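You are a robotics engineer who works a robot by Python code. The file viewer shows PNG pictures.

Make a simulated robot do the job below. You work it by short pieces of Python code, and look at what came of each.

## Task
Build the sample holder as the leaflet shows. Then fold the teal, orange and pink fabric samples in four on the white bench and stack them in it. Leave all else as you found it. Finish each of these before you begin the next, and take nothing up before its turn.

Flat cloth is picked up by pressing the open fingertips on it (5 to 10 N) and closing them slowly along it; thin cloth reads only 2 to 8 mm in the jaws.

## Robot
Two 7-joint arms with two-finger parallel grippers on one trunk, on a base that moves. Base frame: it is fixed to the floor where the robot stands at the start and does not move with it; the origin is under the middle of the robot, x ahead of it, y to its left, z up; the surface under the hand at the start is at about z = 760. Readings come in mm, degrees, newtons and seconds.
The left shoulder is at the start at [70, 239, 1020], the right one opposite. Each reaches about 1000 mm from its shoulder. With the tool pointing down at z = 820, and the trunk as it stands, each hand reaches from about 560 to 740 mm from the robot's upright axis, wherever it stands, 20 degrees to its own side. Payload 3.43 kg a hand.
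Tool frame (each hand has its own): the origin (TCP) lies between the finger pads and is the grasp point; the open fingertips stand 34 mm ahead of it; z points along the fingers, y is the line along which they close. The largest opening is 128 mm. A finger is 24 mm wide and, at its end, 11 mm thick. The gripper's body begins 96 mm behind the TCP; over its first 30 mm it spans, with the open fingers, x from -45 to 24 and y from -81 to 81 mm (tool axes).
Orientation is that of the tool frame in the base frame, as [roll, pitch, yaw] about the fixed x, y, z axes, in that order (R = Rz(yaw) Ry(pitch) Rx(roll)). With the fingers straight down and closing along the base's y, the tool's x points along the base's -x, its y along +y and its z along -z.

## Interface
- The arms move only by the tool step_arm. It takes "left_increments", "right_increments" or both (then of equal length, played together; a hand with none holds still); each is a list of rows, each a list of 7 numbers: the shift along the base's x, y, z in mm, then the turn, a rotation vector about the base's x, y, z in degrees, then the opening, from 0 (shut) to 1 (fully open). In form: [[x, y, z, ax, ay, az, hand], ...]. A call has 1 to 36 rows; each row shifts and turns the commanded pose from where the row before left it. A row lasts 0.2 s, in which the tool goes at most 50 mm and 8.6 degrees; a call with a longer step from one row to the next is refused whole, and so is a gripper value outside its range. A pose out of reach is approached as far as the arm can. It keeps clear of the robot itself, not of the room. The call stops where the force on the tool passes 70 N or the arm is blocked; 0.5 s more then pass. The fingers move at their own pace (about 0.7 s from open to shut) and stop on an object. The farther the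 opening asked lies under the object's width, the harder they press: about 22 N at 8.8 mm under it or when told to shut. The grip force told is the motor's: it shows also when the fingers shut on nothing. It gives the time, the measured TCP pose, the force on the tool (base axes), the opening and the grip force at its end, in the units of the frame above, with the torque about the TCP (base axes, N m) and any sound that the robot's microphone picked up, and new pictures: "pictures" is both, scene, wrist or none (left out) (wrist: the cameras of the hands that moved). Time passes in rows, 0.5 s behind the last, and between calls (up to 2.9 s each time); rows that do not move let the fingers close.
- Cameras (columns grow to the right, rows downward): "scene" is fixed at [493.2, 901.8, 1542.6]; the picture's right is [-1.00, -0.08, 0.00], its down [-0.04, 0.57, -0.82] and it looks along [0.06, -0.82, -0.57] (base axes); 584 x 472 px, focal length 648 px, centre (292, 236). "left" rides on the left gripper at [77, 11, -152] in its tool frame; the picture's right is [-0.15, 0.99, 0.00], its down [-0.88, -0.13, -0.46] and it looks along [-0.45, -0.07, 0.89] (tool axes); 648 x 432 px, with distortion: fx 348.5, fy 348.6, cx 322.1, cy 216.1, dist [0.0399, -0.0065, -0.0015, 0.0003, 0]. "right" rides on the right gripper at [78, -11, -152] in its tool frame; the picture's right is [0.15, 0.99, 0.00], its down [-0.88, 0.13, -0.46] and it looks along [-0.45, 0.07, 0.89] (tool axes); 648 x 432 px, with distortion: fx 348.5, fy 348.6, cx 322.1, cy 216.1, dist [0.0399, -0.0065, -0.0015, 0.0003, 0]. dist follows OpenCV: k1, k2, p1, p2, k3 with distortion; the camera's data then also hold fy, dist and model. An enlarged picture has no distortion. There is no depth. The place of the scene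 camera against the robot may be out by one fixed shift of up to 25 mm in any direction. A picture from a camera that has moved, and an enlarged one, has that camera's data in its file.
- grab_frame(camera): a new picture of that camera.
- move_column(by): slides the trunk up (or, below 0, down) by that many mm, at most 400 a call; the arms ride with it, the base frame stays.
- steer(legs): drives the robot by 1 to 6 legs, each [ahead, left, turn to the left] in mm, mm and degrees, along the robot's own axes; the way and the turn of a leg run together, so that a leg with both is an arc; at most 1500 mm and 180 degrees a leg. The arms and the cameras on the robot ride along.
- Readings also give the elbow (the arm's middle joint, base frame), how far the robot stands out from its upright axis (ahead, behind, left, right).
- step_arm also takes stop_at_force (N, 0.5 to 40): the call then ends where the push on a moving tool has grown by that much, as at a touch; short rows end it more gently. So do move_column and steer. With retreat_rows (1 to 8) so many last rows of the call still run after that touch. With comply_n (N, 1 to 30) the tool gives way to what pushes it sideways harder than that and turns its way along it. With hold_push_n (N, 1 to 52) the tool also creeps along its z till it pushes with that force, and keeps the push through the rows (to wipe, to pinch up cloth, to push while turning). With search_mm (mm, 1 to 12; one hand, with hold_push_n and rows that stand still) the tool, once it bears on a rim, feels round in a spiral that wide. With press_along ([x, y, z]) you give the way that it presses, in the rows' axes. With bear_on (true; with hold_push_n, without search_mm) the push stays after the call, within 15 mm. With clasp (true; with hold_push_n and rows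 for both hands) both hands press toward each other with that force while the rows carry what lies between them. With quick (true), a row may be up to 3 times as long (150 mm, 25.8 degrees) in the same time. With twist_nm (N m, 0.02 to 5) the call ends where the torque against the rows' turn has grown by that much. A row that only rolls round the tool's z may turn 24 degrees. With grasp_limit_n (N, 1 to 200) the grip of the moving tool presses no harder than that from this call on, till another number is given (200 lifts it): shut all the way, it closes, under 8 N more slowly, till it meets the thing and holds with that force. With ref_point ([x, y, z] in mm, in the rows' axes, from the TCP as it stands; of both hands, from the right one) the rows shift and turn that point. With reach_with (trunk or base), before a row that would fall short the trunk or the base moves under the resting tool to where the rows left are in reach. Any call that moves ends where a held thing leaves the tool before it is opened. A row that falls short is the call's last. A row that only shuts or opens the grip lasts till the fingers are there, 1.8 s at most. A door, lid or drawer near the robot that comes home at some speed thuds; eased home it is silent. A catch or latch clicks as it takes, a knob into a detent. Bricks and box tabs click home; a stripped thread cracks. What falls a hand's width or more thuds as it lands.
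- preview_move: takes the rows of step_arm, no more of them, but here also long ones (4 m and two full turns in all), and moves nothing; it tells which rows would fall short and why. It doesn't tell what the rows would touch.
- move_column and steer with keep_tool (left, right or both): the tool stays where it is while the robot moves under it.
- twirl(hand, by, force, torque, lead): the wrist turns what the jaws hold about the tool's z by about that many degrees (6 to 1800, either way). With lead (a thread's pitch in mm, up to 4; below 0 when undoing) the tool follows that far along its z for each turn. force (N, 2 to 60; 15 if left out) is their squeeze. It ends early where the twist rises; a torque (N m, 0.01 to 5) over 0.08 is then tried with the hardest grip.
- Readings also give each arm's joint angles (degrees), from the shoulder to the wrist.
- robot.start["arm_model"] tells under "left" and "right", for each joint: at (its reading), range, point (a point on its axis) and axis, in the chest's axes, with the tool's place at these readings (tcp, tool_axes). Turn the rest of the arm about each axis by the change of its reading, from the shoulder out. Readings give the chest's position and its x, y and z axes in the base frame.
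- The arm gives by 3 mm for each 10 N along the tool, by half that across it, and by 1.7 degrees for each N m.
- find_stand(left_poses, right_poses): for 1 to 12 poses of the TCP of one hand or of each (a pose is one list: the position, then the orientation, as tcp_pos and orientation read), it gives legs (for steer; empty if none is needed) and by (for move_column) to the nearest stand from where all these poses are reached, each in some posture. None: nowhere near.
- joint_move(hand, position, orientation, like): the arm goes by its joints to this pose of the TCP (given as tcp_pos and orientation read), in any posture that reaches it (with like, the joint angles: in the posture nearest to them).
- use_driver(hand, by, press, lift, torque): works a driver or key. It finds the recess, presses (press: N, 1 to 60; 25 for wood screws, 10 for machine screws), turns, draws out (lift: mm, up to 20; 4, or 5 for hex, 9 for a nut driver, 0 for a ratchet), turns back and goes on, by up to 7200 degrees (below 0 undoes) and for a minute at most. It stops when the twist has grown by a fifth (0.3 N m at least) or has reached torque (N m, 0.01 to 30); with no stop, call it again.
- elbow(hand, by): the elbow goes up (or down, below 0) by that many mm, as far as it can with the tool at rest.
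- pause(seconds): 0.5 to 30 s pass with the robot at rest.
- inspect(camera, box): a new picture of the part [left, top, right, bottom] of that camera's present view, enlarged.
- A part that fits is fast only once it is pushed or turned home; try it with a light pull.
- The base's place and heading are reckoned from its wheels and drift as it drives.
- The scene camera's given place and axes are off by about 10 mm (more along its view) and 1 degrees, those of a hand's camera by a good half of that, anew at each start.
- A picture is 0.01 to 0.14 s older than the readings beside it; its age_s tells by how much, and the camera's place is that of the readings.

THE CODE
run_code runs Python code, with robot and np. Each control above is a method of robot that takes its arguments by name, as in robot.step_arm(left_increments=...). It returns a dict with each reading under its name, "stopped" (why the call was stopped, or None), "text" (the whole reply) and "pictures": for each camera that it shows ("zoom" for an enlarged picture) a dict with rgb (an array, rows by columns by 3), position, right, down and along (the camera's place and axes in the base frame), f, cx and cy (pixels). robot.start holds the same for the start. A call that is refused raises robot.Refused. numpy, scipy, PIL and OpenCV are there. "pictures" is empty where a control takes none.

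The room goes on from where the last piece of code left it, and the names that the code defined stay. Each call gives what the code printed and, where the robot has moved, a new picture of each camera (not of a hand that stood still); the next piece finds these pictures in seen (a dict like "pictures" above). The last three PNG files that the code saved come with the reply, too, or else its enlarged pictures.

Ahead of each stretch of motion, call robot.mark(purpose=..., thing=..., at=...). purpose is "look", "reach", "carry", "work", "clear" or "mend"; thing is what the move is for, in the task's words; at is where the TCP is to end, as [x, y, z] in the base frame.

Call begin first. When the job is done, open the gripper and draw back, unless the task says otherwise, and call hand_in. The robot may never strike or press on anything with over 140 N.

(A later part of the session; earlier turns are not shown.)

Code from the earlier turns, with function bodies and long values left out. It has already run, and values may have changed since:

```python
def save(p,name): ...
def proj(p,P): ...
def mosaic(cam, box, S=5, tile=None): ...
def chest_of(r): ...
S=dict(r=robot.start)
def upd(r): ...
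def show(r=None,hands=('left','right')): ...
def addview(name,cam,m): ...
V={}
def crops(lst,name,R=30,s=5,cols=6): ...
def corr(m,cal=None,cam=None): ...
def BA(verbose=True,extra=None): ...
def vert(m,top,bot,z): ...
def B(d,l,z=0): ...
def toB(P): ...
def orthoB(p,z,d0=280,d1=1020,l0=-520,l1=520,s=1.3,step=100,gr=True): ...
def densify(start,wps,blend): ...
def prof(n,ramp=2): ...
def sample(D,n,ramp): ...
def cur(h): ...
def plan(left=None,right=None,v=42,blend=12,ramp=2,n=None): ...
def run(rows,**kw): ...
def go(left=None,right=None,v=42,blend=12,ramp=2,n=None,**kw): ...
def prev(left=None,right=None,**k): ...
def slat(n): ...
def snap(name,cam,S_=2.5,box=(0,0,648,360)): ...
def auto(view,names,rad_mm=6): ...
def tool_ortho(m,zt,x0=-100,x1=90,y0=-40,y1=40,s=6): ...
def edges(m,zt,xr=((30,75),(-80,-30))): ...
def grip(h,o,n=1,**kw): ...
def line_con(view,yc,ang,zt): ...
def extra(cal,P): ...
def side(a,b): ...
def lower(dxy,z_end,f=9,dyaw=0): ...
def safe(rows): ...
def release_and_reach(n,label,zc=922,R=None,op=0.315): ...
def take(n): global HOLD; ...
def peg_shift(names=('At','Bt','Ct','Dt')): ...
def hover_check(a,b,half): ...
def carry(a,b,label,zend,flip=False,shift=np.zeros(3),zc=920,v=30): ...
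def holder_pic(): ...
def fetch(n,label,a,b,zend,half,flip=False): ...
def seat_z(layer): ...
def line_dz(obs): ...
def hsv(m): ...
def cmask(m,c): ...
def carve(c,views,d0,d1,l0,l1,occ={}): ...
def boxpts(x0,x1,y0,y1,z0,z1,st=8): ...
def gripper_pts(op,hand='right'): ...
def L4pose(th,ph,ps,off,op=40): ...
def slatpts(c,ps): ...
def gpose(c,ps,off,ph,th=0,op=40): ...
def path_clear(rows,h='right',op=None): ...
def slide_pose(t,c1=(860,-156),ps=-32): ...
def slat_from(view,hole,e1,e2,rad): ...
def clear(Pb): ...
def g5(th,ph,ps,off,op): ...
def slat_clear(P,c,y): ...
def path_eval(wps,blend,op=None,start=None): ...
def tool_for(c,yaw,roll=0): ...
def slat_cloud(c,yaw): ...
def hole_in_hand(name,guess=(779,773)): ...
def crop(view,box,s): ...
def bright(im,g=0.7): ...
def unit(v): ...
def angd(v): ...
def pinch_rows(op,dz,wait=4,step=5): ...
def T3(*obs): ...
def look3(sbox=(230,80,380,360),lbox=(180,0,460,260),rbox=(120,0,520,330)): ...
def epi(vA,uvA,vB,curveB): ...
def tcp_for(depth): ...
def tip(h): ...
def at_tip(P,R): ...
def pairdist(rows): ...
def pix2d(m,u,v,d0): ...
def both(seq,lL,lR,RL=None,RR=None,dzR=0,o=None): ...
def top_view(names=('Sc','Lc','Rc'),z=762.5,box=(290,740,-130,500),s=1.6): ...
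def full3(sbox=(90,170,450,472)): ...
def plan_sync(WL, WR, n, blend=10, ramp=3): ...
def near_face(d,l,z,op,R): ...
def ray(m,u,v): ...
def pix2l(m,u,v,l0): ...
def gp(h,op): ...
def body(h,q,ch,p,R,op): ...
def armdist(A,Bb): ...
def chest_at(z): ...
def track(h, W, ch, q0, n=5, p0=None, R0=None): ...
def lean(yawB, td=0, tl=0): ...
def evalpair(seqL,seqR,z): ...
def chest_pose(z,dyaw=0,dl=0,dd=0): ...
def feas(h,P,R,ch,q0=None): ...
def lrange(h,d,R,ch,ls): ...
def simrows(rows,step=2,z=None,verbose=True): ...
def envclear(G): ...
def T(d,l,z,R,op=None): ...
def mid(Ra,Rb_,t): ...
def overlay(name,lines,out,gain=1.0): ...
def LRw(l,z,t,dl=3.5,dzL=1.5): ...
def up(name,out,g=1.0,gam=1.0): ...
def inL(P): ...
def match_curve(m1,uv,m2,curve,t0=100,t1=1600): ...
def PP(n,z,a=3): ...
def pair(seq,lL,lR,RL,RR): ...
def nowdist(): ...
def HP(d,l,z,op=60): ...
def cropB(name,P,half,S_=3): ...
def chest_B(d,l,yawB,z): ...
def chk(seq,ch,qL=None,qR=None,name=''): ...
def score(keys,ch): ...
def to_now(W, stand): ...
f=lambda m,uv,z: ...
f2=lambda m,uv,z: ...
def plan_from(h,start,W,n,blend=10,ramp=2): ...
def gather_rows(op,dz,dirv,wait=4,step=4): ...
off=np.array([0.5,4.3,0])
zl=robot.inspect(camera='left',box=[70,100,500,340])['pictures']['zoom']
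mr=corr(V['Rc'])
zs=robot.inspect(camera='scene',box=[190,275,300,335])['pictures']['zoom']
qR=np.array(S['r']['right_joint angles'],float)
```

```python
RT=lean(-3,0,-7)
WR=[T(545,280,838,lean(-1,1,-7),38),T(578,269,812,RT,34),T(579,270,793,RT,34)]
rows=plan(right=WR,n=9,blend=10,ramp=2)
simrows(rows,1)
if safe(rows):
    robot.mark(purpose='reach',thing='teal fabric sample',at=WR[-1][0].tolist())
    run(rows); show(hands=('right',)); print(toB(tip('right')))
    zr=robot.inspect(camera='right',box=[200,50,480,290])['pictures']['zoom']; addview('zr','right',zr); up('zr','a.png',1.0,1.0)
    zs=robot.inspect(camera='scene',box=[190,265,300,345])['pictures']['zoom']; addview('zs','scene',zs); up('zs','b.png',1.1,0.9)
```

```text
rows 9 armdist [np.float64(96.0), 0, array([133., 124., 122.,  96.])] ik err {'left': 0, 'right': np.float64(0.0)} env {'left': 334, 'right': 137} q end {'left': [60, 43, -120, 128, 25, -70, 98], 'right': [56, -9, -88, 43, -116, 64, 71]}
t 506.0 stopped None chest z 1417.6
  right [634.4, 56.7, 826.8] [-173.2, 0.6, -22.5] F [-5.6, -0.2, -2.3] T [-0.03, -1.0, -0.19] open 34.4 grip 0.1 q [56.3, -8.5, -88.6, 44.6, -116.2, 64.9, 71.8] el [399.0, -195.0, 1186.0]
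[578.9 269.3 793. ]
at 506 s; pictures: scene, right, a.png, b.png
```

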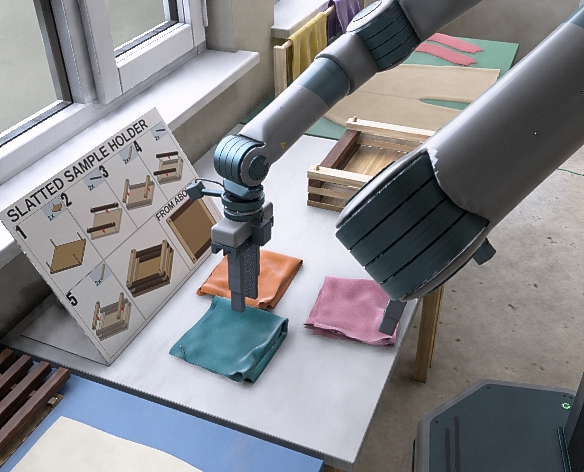

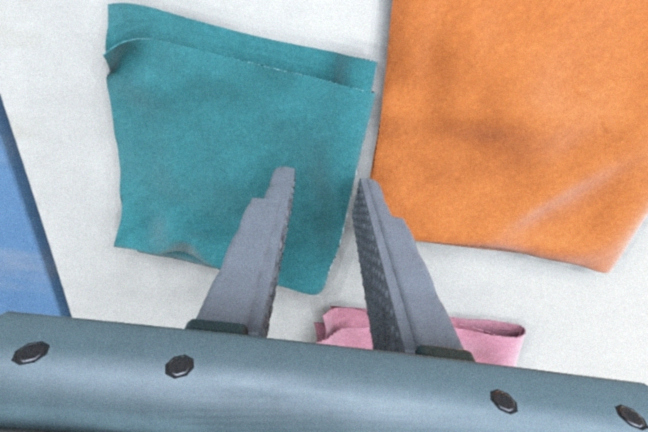

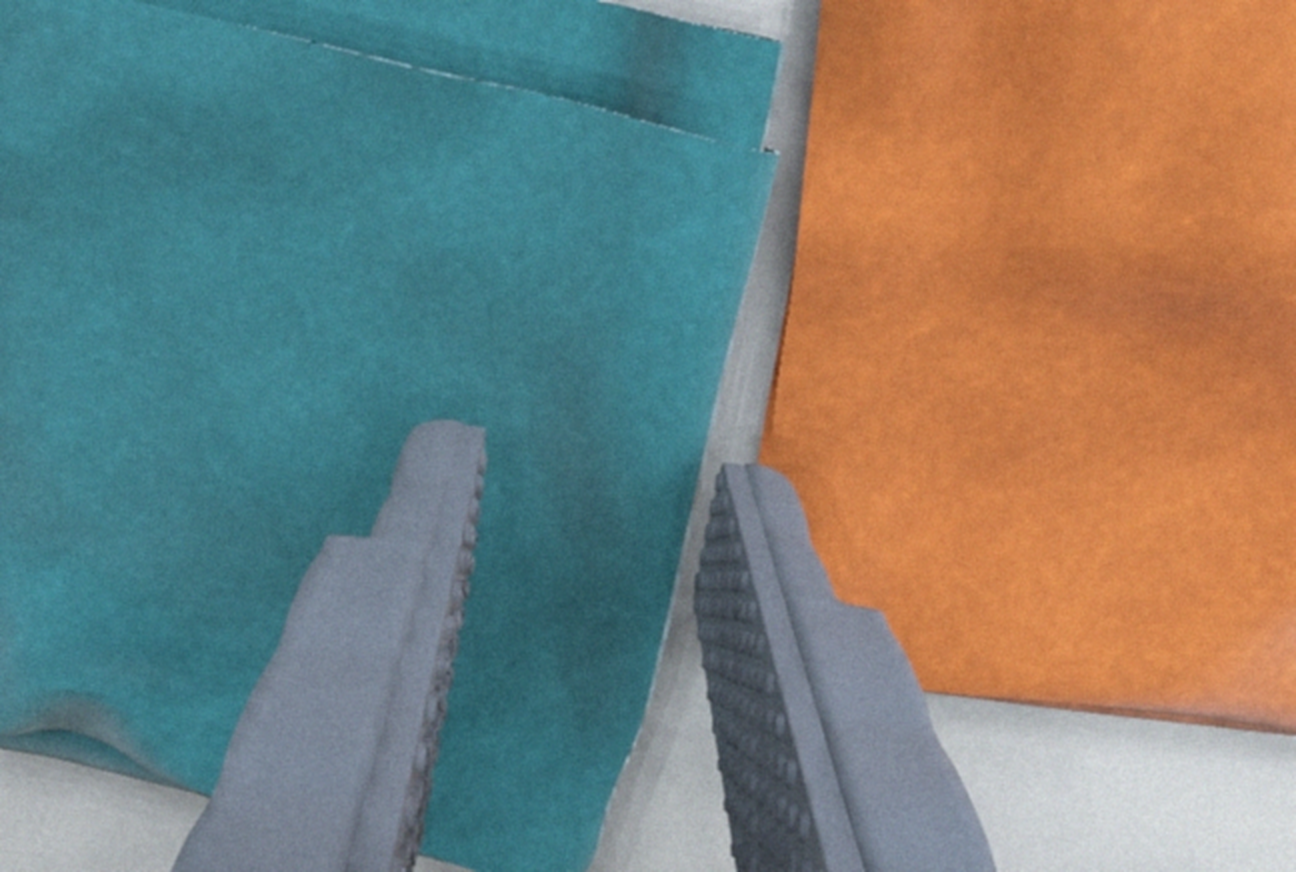

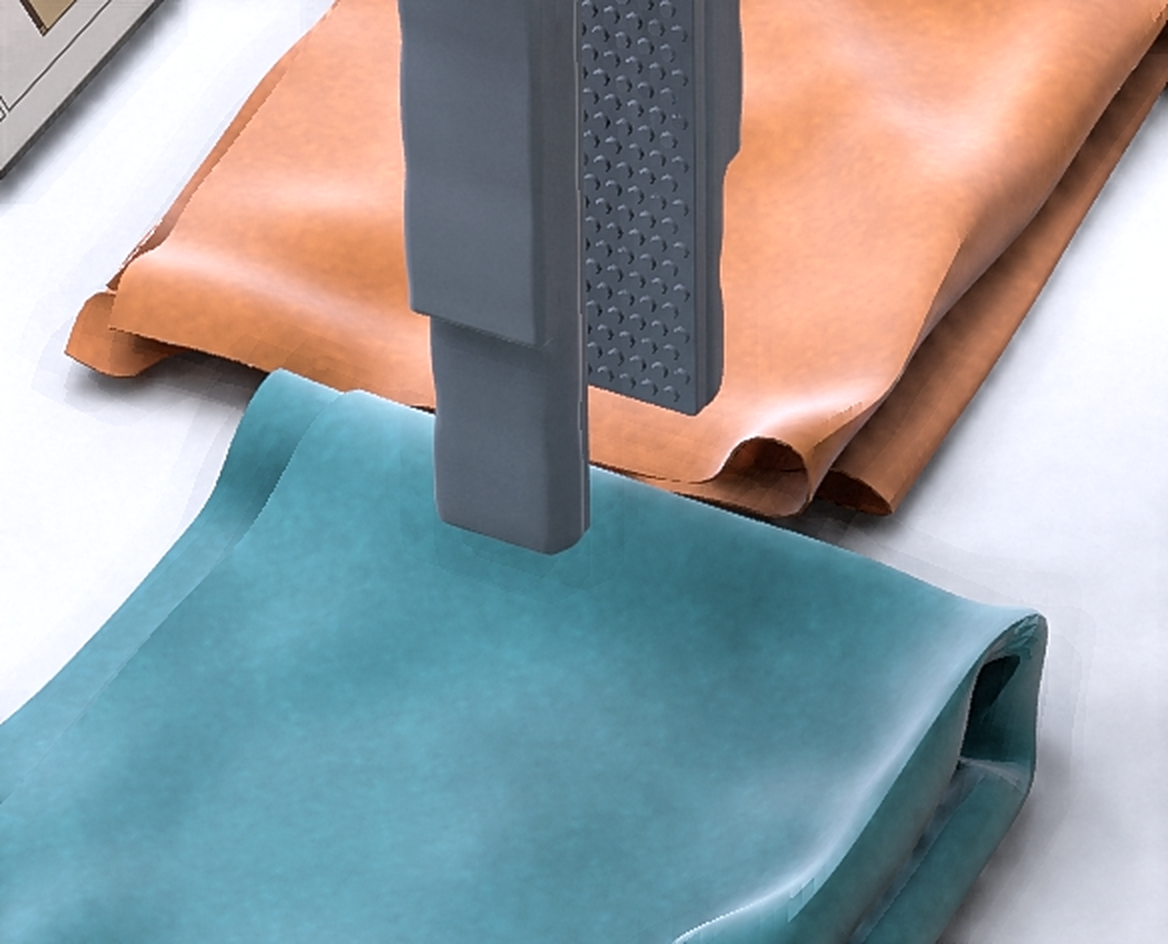

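```python
mr=corr(V['zr'])
for uv in ((777,155),(735,320),(705,450),(680,560),(645,710)): print('teal',f2(mr,uv,773))
for uv in ((808,100),(790,290),(775,390),(760,460)): print('orange',f2(mr,uv,768))
p0=dict(seen['right'],cam='right'); m0=corr(p0)
for uv,z in (((108,4),762),((376,62),772),((114,246),775),((320,294),775),((105,55),770)): print(f(m0,uv,z))
```

```text
teal [630.6 249.8 773. ]
teal [605.5 252.2 773. ]
teal [583.5 253.9 773. ]
teal [563.1 255.3 773. ]
teal [532.1 257.7 773. ]
orange [638.2 246.4 768. ]
orange [610.1 244.2 768. ]
orange [593.6 243.9 768. ]
orange [581.2 244.4 768. ]
[657.4 402.  762. ]
[645.6 251.9 772. ]
[504.8 419.2 775. ]
[490.3 266.4 775. ]
[632.3 403.5 770. ]
at 506 s; pictures: none, as the robot has not moved
```

```python
WR=[T(577,270.5,779,RT,34),T(576,272.6,769,RT,34)]
rows=plan(right=WR,n=4,blend=2,ramp=1)
robot.mark(purpose='reach',thing='teal fabric sample',at=T(576,289,766,RT)[0].tolist())
run(rows); show(hands=('right',)); print(toB(tip('right')))
dv=B(np.sin(np.radians(3)),np.cos(np.radians(3)),0)
r=run({'right':gather_rows(34,3,dv,wait=3)},hold_push_n=6); show(hands=('right',)); print(toB(tip('right')))
zr=robot.inspect(camera='right',box=[180,30,480,300])['pictures']['zoom']; addview('zr','right',zr); up('zr','a.png',1.0,1.0)
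zs=robot.inspect(camera='scene',box=[160,270,300,390])['pictures']['zoom']; addview('zs','scene',zs); up('zs','b.png',1.1,0.9)
```

```text
t 507.4 stopped None chest z 1417.6
  right [632.6, 60.9, 803.6] [-173.1, 0.2, -22.5] F [-5.9, -0.2, -2.7] T [-0.03, -1.05, -0.18] open 34.4 grip 0.1 q [54.6, -10.9, -88.9, 38.8, -116.4, 62.0, 69.1] el [391.0, -176.0, 1178.0]
[576.1 272.7 769.8]
t 510.5 stopped None chest z 1417.6
  right [639.3, 76.0, 796.4] [-173.4, 0.4, -22.5] F [-9.0, -4.9, 4.6] T [-0.15, -0.96, -0.28] open 11.9 grip 21.2 q [54.3, -17.6, -87.7, 25.3, -114.3, 59.7, 62.1] el [383.0, -126.0, 1186.0]
[577.2 289.  762.6]
at 511 s; pictures: scene, right, a.png, b.png
```

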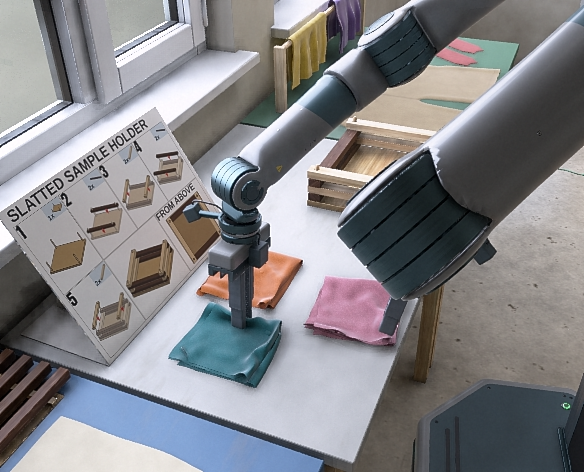

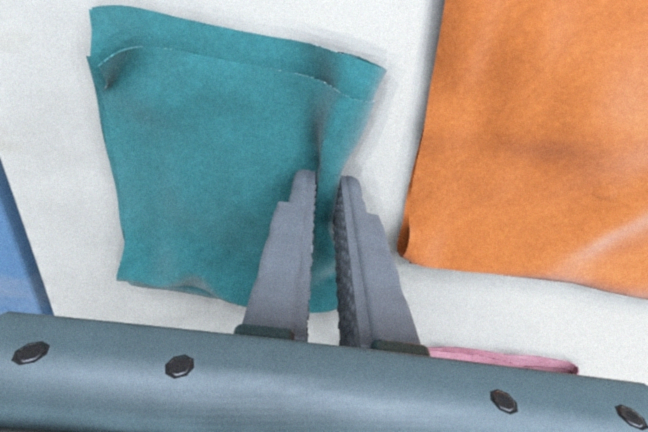

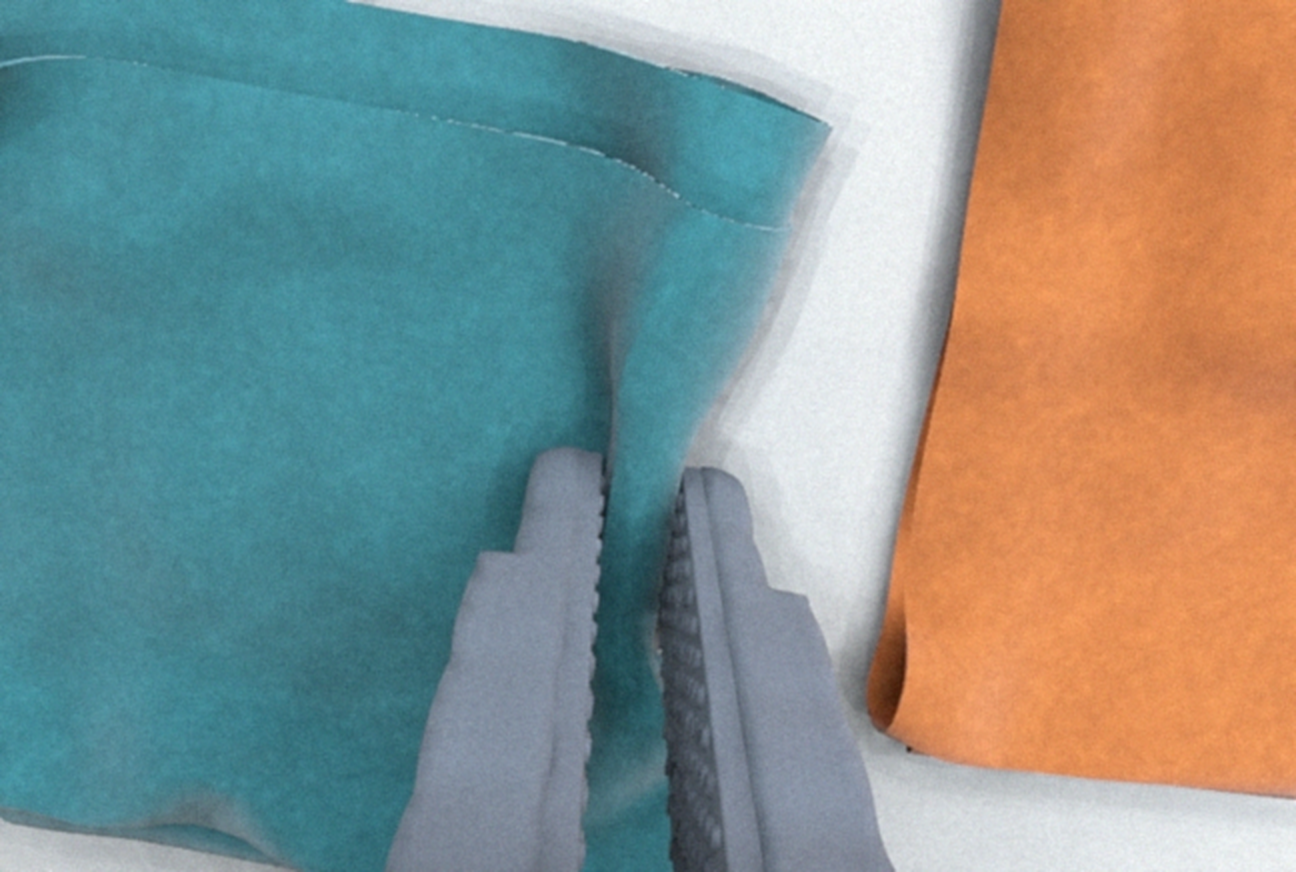

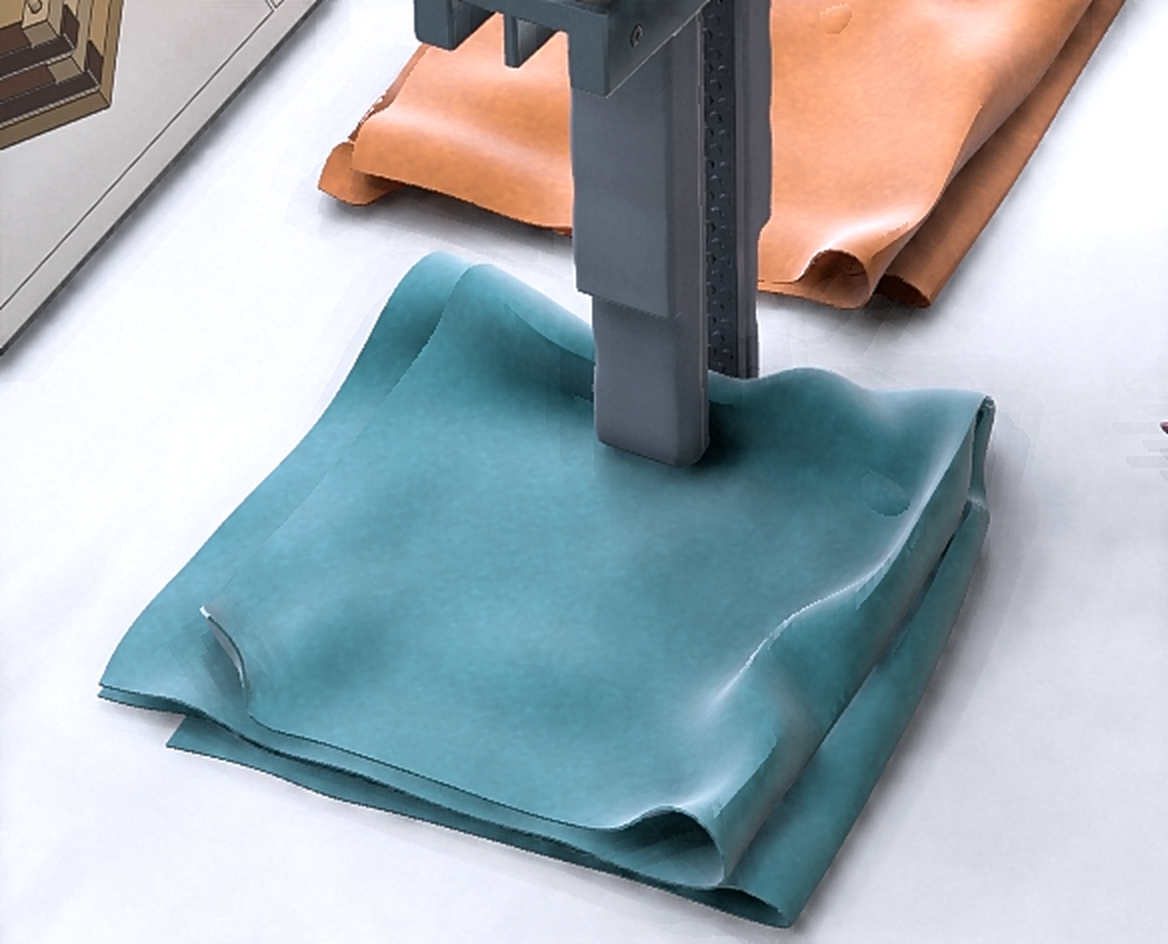

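```python
WR=[T(577,291,800,RT,0),T(572,290,880,lean(-2,0,-5),0),T(560,275,960,lean(0,0,-2),0)]
rows=plan(right=WR,n=13,blend=12,ramp=3)
simrows(rows,1)
if safe(rows):
    robot.mark(purpose='carry',thing='teal fabric sample',at=WR[-1][0].tolist())
    run(rows); show(hands=('right',)); print(toB(tip('right')))
```

```text
rows 13 armdist [np.float64(156.0), 0, array([166., 216., 156., 188.])] ik err {'left': 0, 'right': np.float64(0.0)} env {'left': 334, 'right': 125} q end {'left': [60, 43, -120, 128, 26, -70, 98], 'right': [68, -5, -86, 66, -112, 84, 83]}
t 514.1 stopped None chest z 1417.6
  right [618.6, 72.5, 992.5] [-177.6, -0.2, -19.6] F [-5.9, 0.5, -3.2] T [-0.16, -1.04, -0.13] open 11.4 grip 20.7 q [68.5, -4.5, -86.8, 68.0, -111.9, 83.9, 85.0] el [442.0, -230.0, 1264.0]
[559.  276.3 958.5]
at 514 s; pictures: scene, right
```

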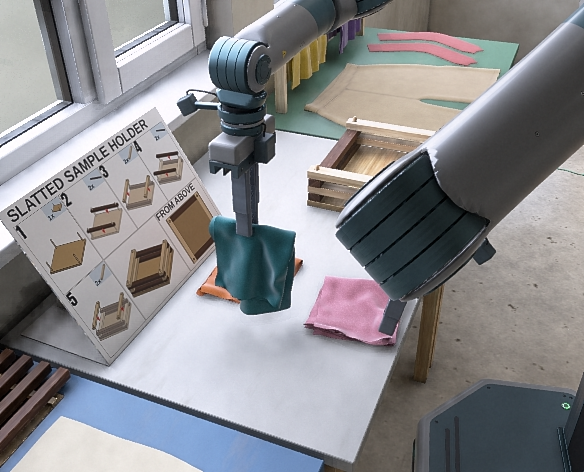

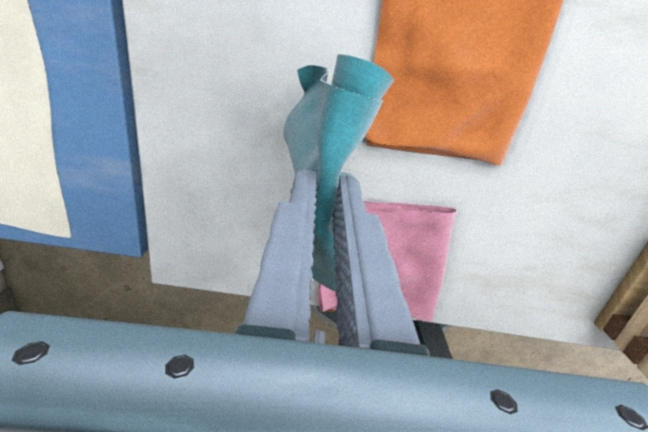

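```python
zs=robot.inspect(camera='scene',box=[160,190,330,330])['pictures']['zoom']; addview('zs','scene',zs); up('zs','a.png',1.1,0.9)
zr=robot.inspect(camera='right',box=[160,20,500,300])['pictures']['zoom']; addview('zr','right',zr); up('zr','b.png',1.0,1.0)
```

```text
at 515 s; pictures: a.png, b.png
```

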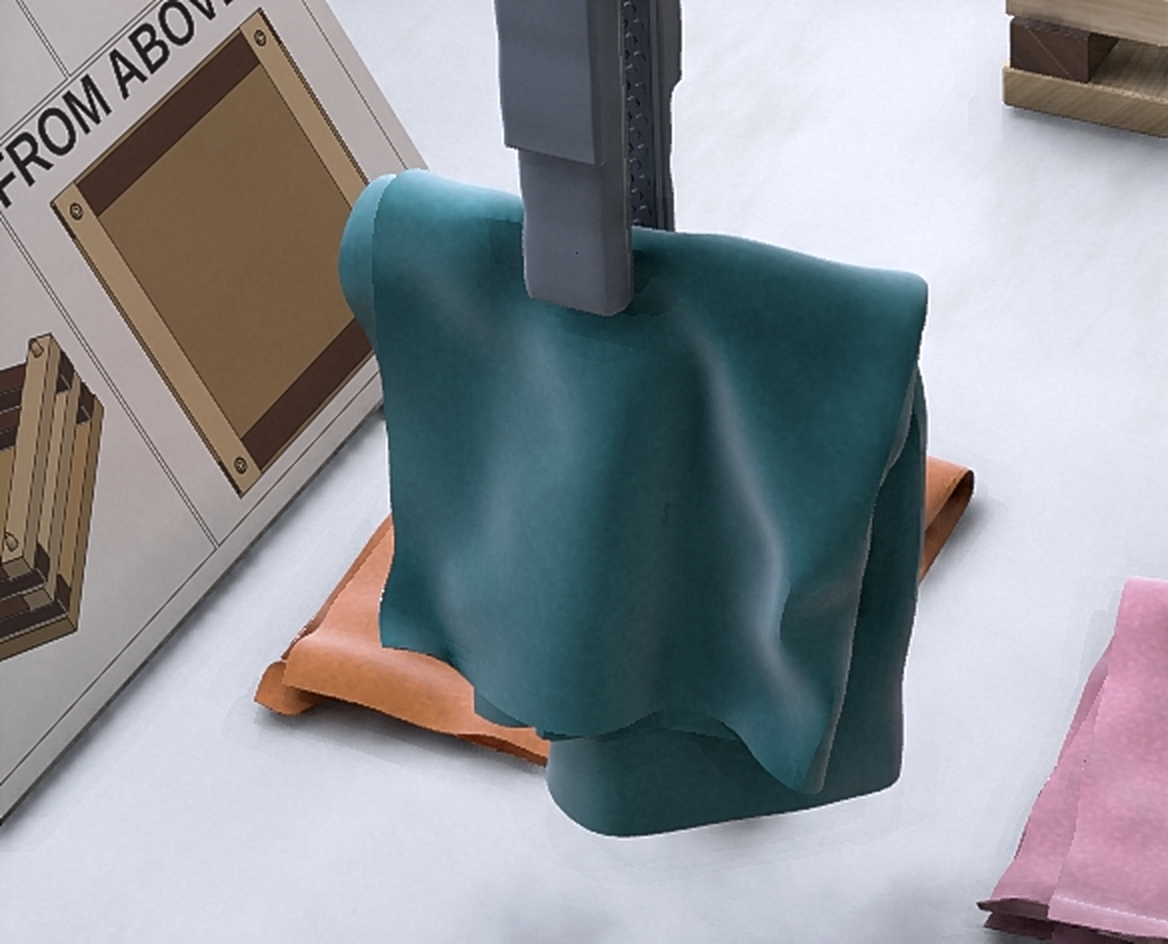

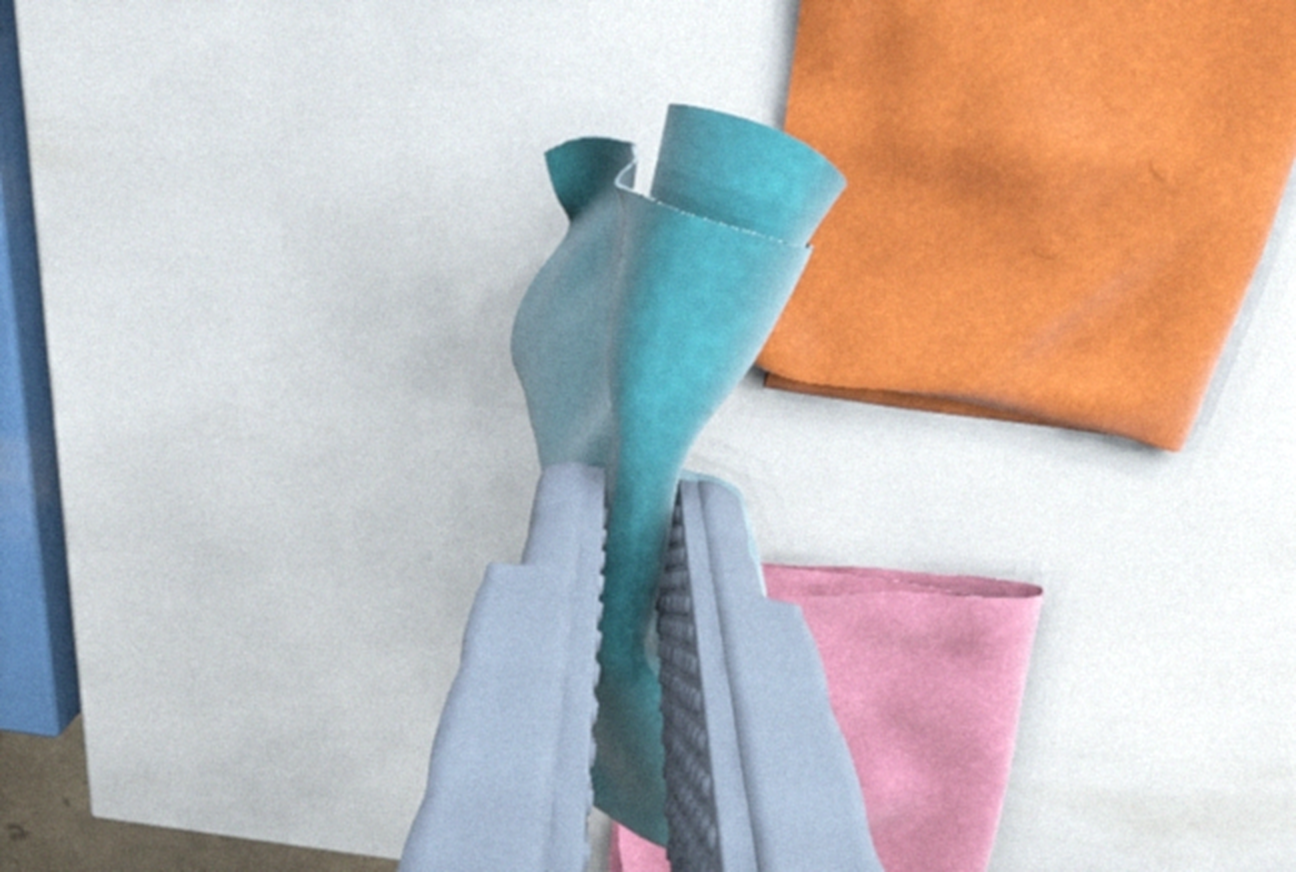

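```python
p=robot.grab_frame(camera='left')['pictures']['left']; save(p,'a.png')
ms=corr(V['zs']); mr=corr(V['zr'])
for nm,uv in (('far top',(340,255)),('near top',(927,285)),('top leaf far corner',(381,645)),('top leaf near corner',(815,792)),('rear leaf near corner',(899,782)),('rear leaf low',(620,836)),('rear leaf fold',(547,785)),('2nd',(478,712))):
    print(nm,[np.round(pix2l(ms,uv[0]/2,uv[1]/2,l_-4)+off) for l_ in (260,280,300)])
print('top leaf far corner'); T3(('zs',381/2,645/2),('zr',545/2,153/2))
zh=robot.inspect(camera='scene',box=[300,110,470,240])['pictures']['zoom']; addview('zh','scene',zh); up('zh','b.png')
```

```text
far top [array([642., 260., 930.]), array([629., 280., 946.]), array([617., 300., 962.])]
near top [array([482., 260., 962.]), array([473., 280., 977.]), array([465., 300., 992.])]
top leaf far corner [array([643., 260., 803.]), array([630., 280., 822.]), array([617., 300., 842.])]
top leaf near corner [array([516., 260., 793.]), array([507., 280., 812.]), array([497., 300., 832.])]
rear leaf near corner [array([492., 260., 804.]), array([483., 280., 823.]), array([475., 300., 843.])]
rear leaf low [array([575., 260., 758.]), array([564., 280., 778.]), array([553., 300., 799.])]
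rear leaf fold [array([596., 260., 769.]), array([584., 280., 789.]), array([573., 300., 809.])]
2nd [array([615., 260., 789.]), array([603., 280., 808.]), array([591., 300., 828.])]
top leaf far corner
[609.4 309.  853.9] err [0.7 0.7]
at 515 s; pictures: a.png, b.png
```

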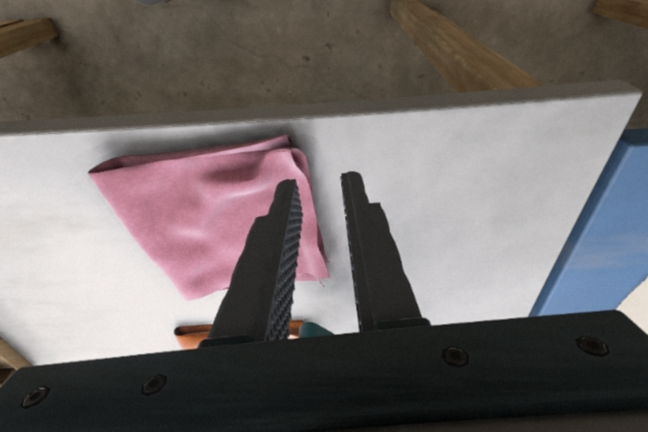

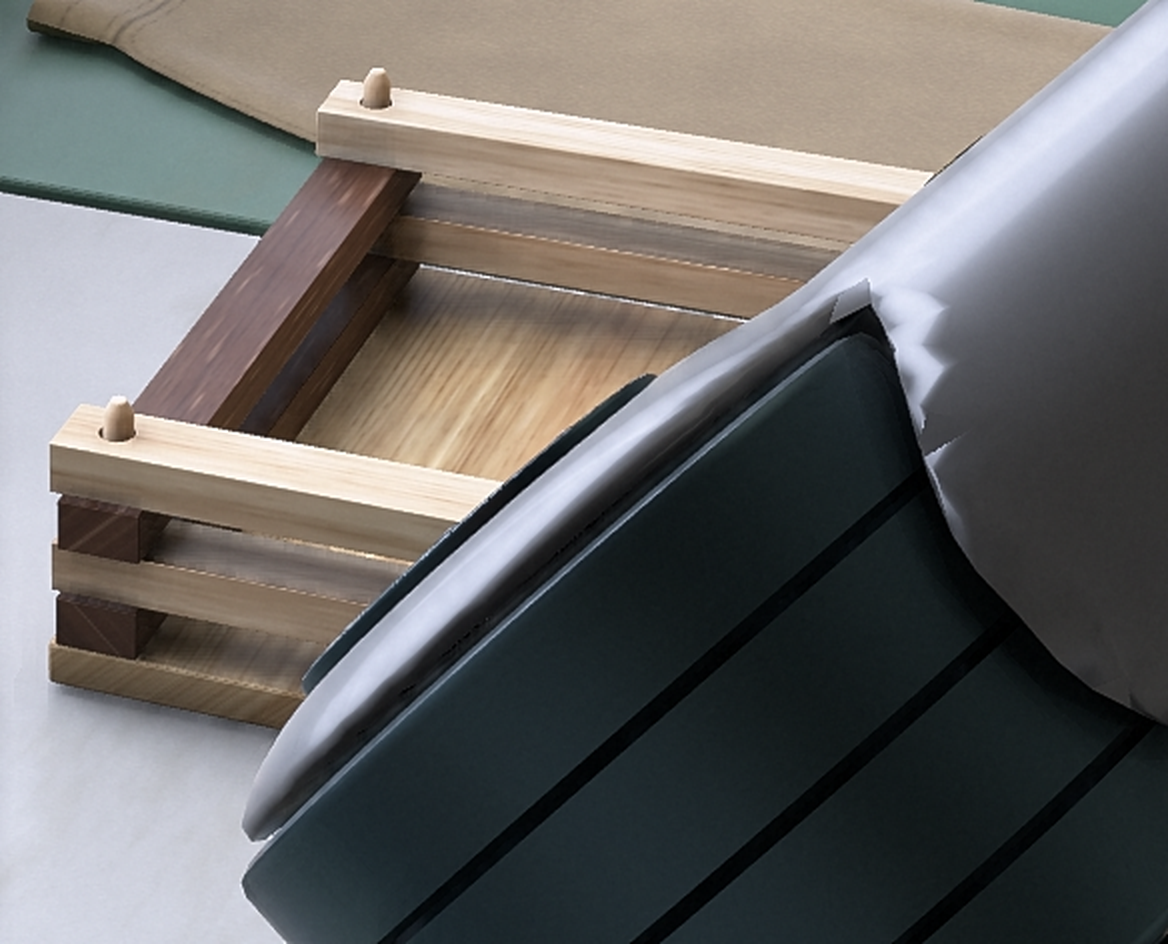

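```python
msc=corr(dict(seen['scene'],cam='scene')); ch=chest_of(S['r'])
tg=np.array([proj(msc,B(d,l,z)) for d in (330,480,610) for l in (-380,-120,110,250) for z in (770,860)])
for P,R_ in (((230,400,850),lean(184,-12)),((180,400,830),lean(184,-12)),((150,420,820),lean(190,-10)),((200,380,820),lean(184,-25)),((120,400,850),lean(184,-5))):
    q,e=feas('left',P,R_,ch,np.array(S['r']['left_joint angles'],float)); sp,rr_,G,J=body('left',q,ch,at_tip(B(*P),R_),R_,24)
    uv=proj(msc,sp); zz=(sp-msc['position'])@msc['along']; rad=rr_*648/zz
    print(P,round(e,1),np.round(q).astype(int),'elbow',np.round(toB(J[3])),'view margin px',round((np.linalg.norm(uv[:,None]-tg[None],axis=2)-rad[:,None]).min()))
```

```text
(230, 400, 850) 0.0 [  62   67 -127  134   17  -57   87] elbow [  91.  664. 1309.] view margin px 24
(180, 400, 830) 0.0 [  55   69 -129  134    6  -57   92] elbow [  67.  664. 1297.] view margin px 73
(150, 420, 820) 0.0 [  53   72 -129  132    6  -53   96] elbow [  41.  669. 1306.] view margin px 96
(200, 380, 820) 0.0 [  46   66 -128  132  -17  -61  105] elbow [  63.  653. 1263.] view margin px 110
(120, 400, 850) 0.0 [  56   73 -132  139   11  -59   87] elbow [  42.  671. 1314.] view margin px 98
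at 515 s; pictures: none, as the robot has not moved
```

```python
R0_=lean(0)
WR=[T(540,190,1012,R0_,0),T(502,10,1052,R0_,0),T(485,-150,1056,R0_,0),T(484,-183,1035,R0_,0),T(484,-184,985,R0_,0)]
WL=[T(280,320,850,lean(184,-13),24),T(215,395,850,lean(184,-14),24)]
rr=plan(right=WR,n=25,blend=16,ramp=5)['right']; rl=plan(left=WL,n=10,blend=10,ramp=3)['left']; rl=np.vstack([rl,[[0,0,0,0,0,0,24/128]]*(len(rr)-len(rl))])
rows={'left':rl,'right':rr}; print(np.round(np.linalg.norm(rr[:,:3],axis=1)))
simrows(rows,1)
if safe(rows):
    robot.mark(purpose='carry',thing='teal fabric sample',at=WR[-1][0].tolist())
    run(rows); show(); print(toB(tip('right')))
```

```text
[ 4.  9. 13. 18. 22. 27. 27. 27. 27. 27. 27. 27. 27. 27. 27. 27. 27. 27. 27. 25. 20. 17. 13.  9.  4.]
rows 25 armdist [np.float64(193.0), 0, array([228., 202., 217., 193.])] ik err {'left': np.float64(0.0), 'right': np.float64(0.0)} env {'left': 339, 'right': 123} q end {'left': [59, 68, -129, 135, 10, -58, 91], 'right': [62, 59, -86, 129, -113, 83, 83]}
t 521.2 stopped None chest z 1417.8
  left [326.6, 302.3, 883.7] [-179.5, 13.5, 164.5] F [1.4, 0.1, -0.1] T [-0.02, 0.24, -0.06] open 24.2 grip 0.1 q [55.6, 69.1, -123.7, 135.6, 11.0, -59.2, 88.3] el [286.0, 600.0, 1303.0]
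  right [395.3, -335.3, 1019.0] [-179.9, 0.0, -19.3] F [-5.6, 0.2, -3.4] T [-0.15, -0.99, -0.07] open 11.4 grip 20.9 q [61.3, 58.9, -84.4, 129.0, -113.6, 84.3, 82.7] el [215.0, -620.0, 1301.0]
[ 484.6 -184.1  985. ]
at 521 s; pictures: scene, right, left
```

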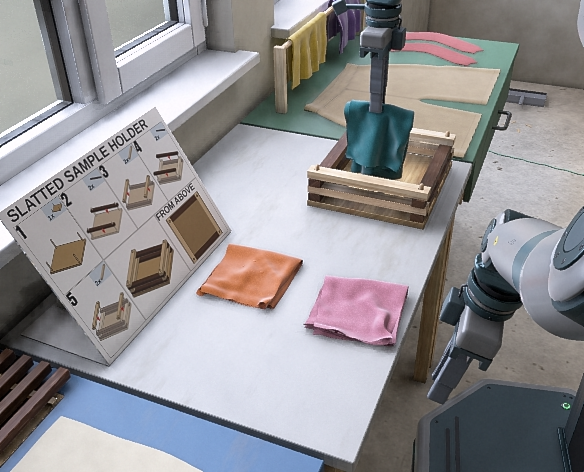

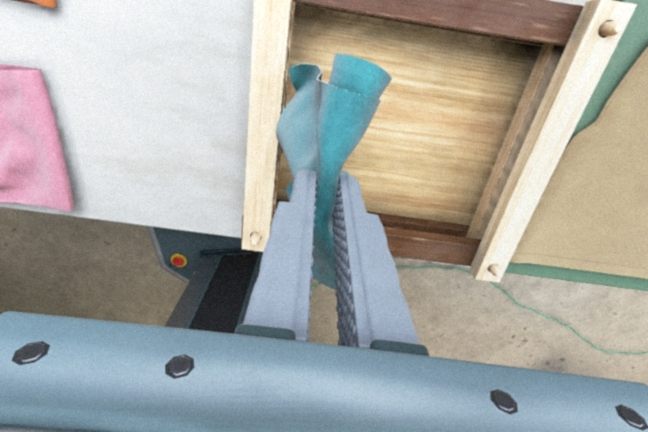

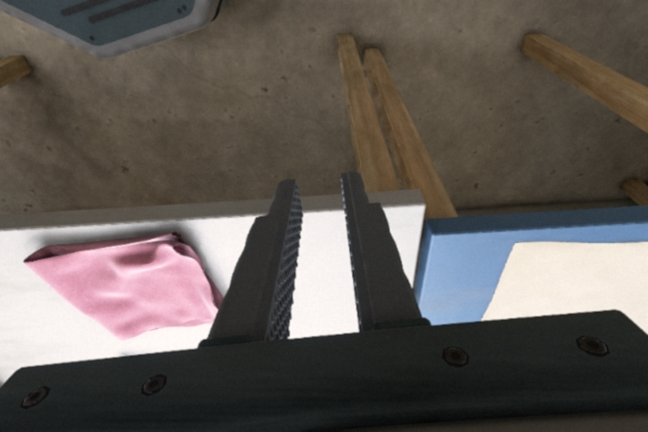

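```python
zs=robot.inspect(camera='scene',box=[295,70,475,235])['pictures']['zoom']; addview('zs','scene',zs); up('zs','a.png',1.1,0.9)
snap('Rc','right',2.5,(130,0,600,350)); save(V['Rc'],'b.png')
```

```text
at 522 s; pictures: a.png, b.png
```

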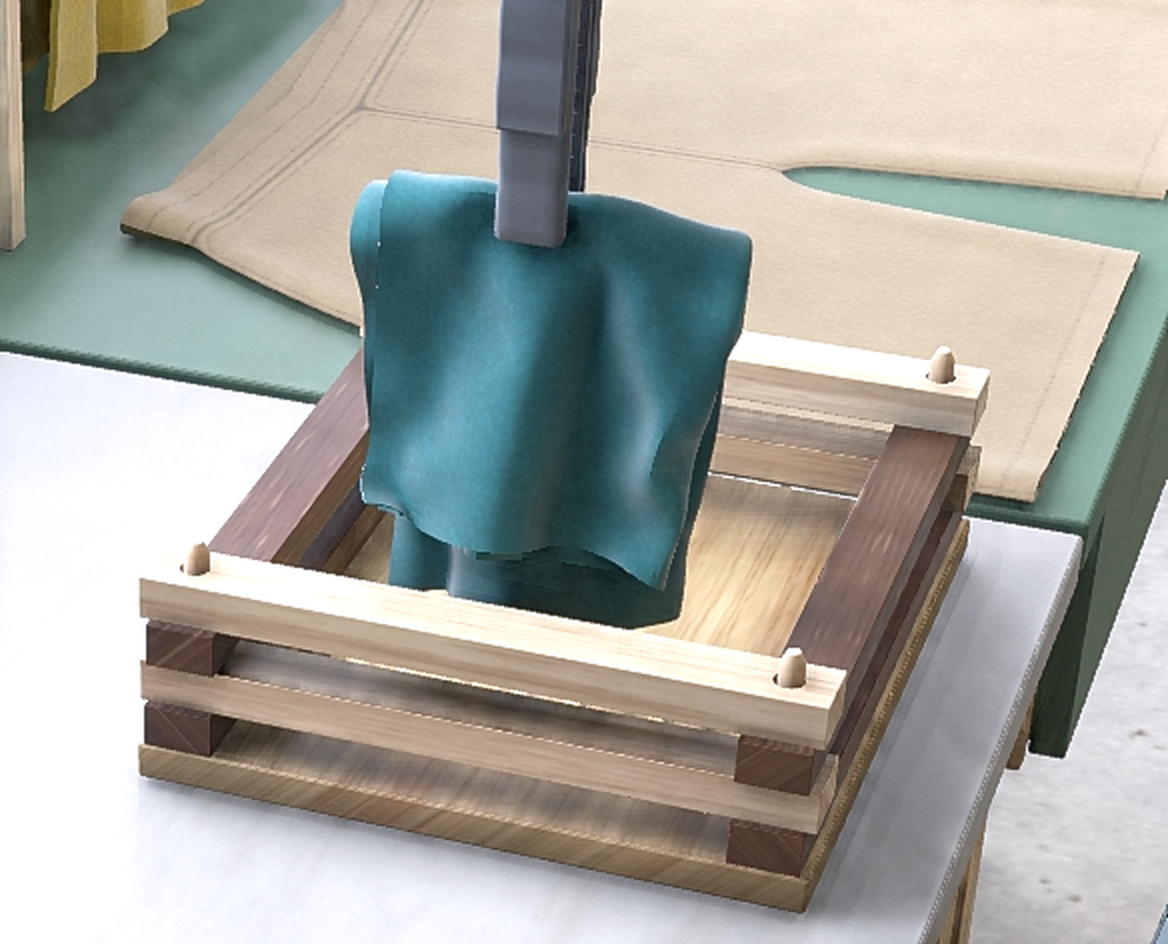

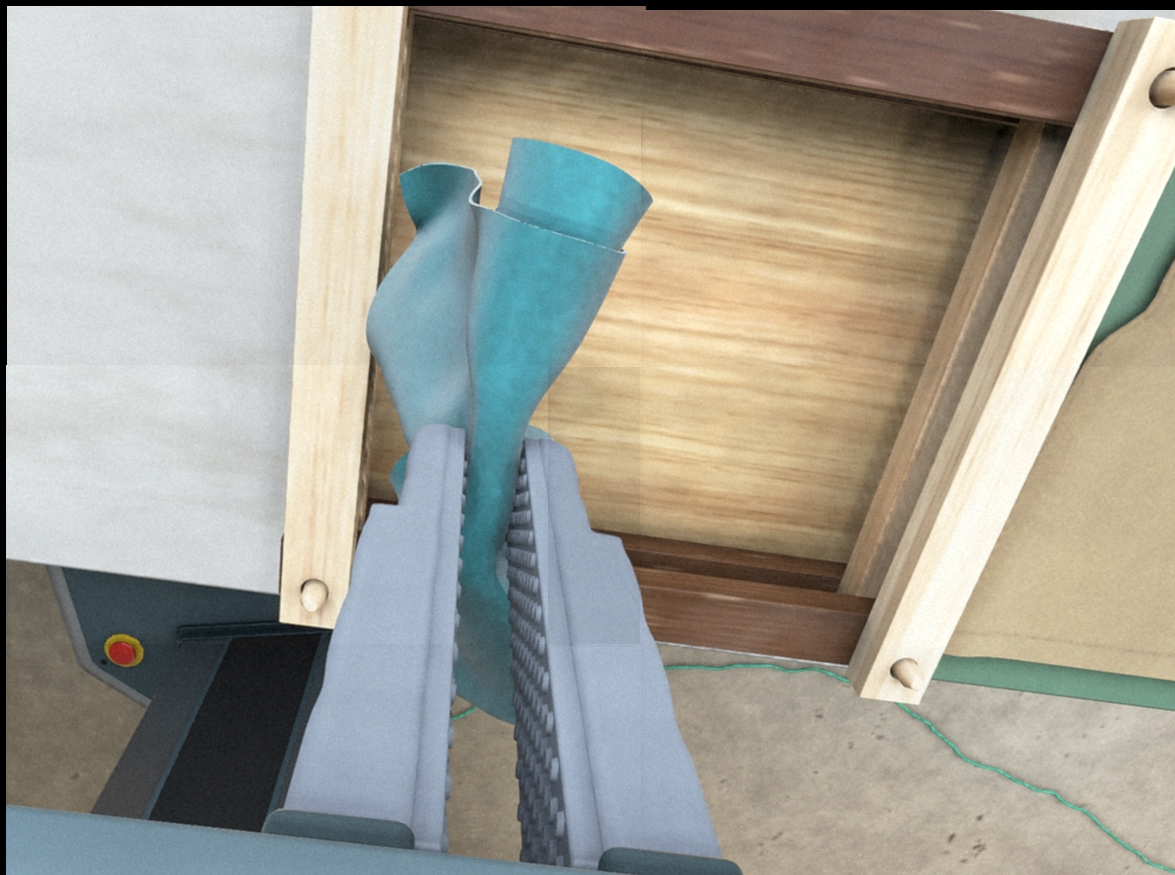

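```python
mr=corr(V['Rc'])
for nm,uv,z in (('left',(408,10),851),('left',(350,625),851),('right',(1116,24),851),('right',(848,672),851),('far',(415,15),833),('far',(1075,126),833),('near',(640,567),833),('near',(875,598),833)): print(nm,f(mr,uv,z))
WR=[T(483,-192,962,R0_,0),T(482,-203,940,R0_,0),T(482,-245,897,R0_,0),T(482,-312,828,lean(0,0,-3),0),T(482,-333,797,lean(0,0,-5),0),T(482,-335,791,lean(0,0,-5),0)]
rows=plan(right=WR,n=20,blend=7,ramp=3)
q=simrows(rows,1)
def wallclear(p,R,op):
    G=toB(gp('right',op)@R.T+p); lo=G[G[:,2]<866]
    return np.round([(-144-lo[:,1]).min(),(lo[:,1]+373).min(),(580-lo[:,0]).min(),(lo[:,0]-381).min(),G[:,2].min()])
print(wallclear(WR[-1][0],WR[-1][1],12))
```

```text
left [ 579.9 -143.7  851. ]
left [ 351.8 -145.   851. ]
right [ 609.5 -361.5  851. ]
right [ 361.9 -363.1  851. ]
far [ 579.9 -144.5  833. ]
far [ 581.8 -373.   833. ]
near [ 389.6 -265.9  833. ]
near [ 390.6 -372.2  833. ]
rows 20 armdist [np.float64(355.0), 0, array([355., 540., 559., 524.])] ik err {'left': 0, 'right': np.float64(0.0)} env {'left': 475, 'right': 0} q end {'left': [56, 69, -124, 136, 11, -59, 88], 'right': [43, 68, -92, 104, -119, 48, 57]}
[171.   8.  86.  89. 789.]
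at 522 s; pictures: none, as the robot has not moved
```

```python
WR=[T(483,-192,962,R0_,0),T(482,-203,940,R0_,0),T(482,-245,897,R0_,0),T(482,-311,828,lean(0,0,-2),0),T(482,-331,797,lean(0,0,-3),0),T(482,-333,789,lean(0,0,-3),0)]
rows=plan(right=WR,n=20,blend=7,ramp=3); print(wallclear(WR[-1][0],WR[-1][1],12))
if safe(rows):
    robot.mark(purpose='carry',thing='teal fabric sample',at=WR[-1][0].tolist())
    run(rows); show(hands=('right',)); print(toB(tip('right')))
```

```text
[167.  12.  86.  89. 788.]
t 526.7 stopped None chest z 1418.3
  right [342.4, -476.9, 822.7] [-176.8, 0.0, -19.3] F [-5.7, 0.2, -2.4] T [-0.1, -0.99, -0.13] open 11.4 grip 20.4 q [44.1, 67.3, -92.8, 104.6, -122.0, 50.1, 60.4] el [127.0, -642.0, 1277.0]
[ 481.9 -333.4  788.8]
at 527 s; pictures: scene, right
```

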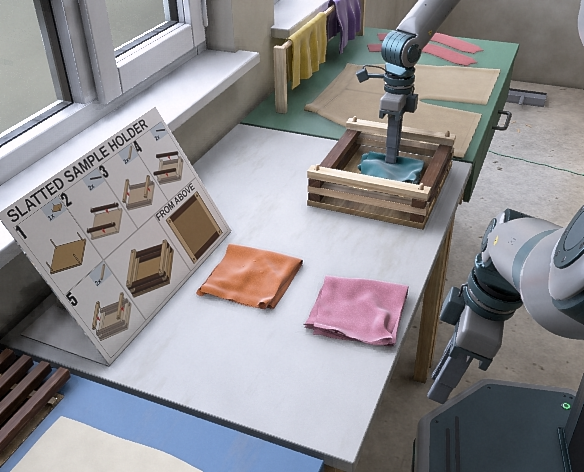

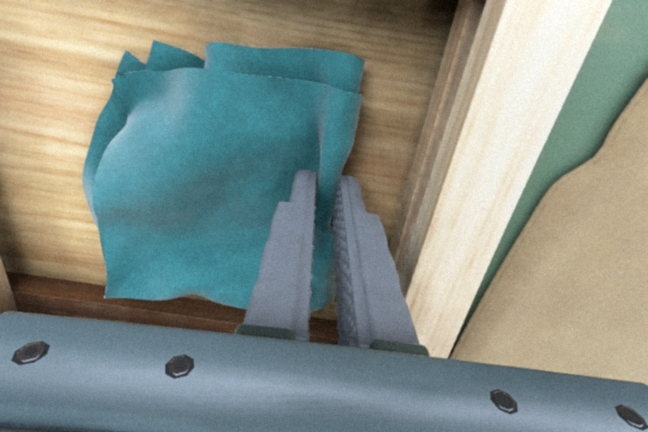

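```python
zs=robot.inspect(camera='scene',box=[305,110,465,235])['pictures']['zoom']; addview('zs','scene',zs); up('zs','a.png',1.2,0.85)
snap('Rc','right',2.5,(0,0,520,350)); save(V['Rc'],'b.png')
```

```text
at 527 s; pictures: a.png, b.png
```

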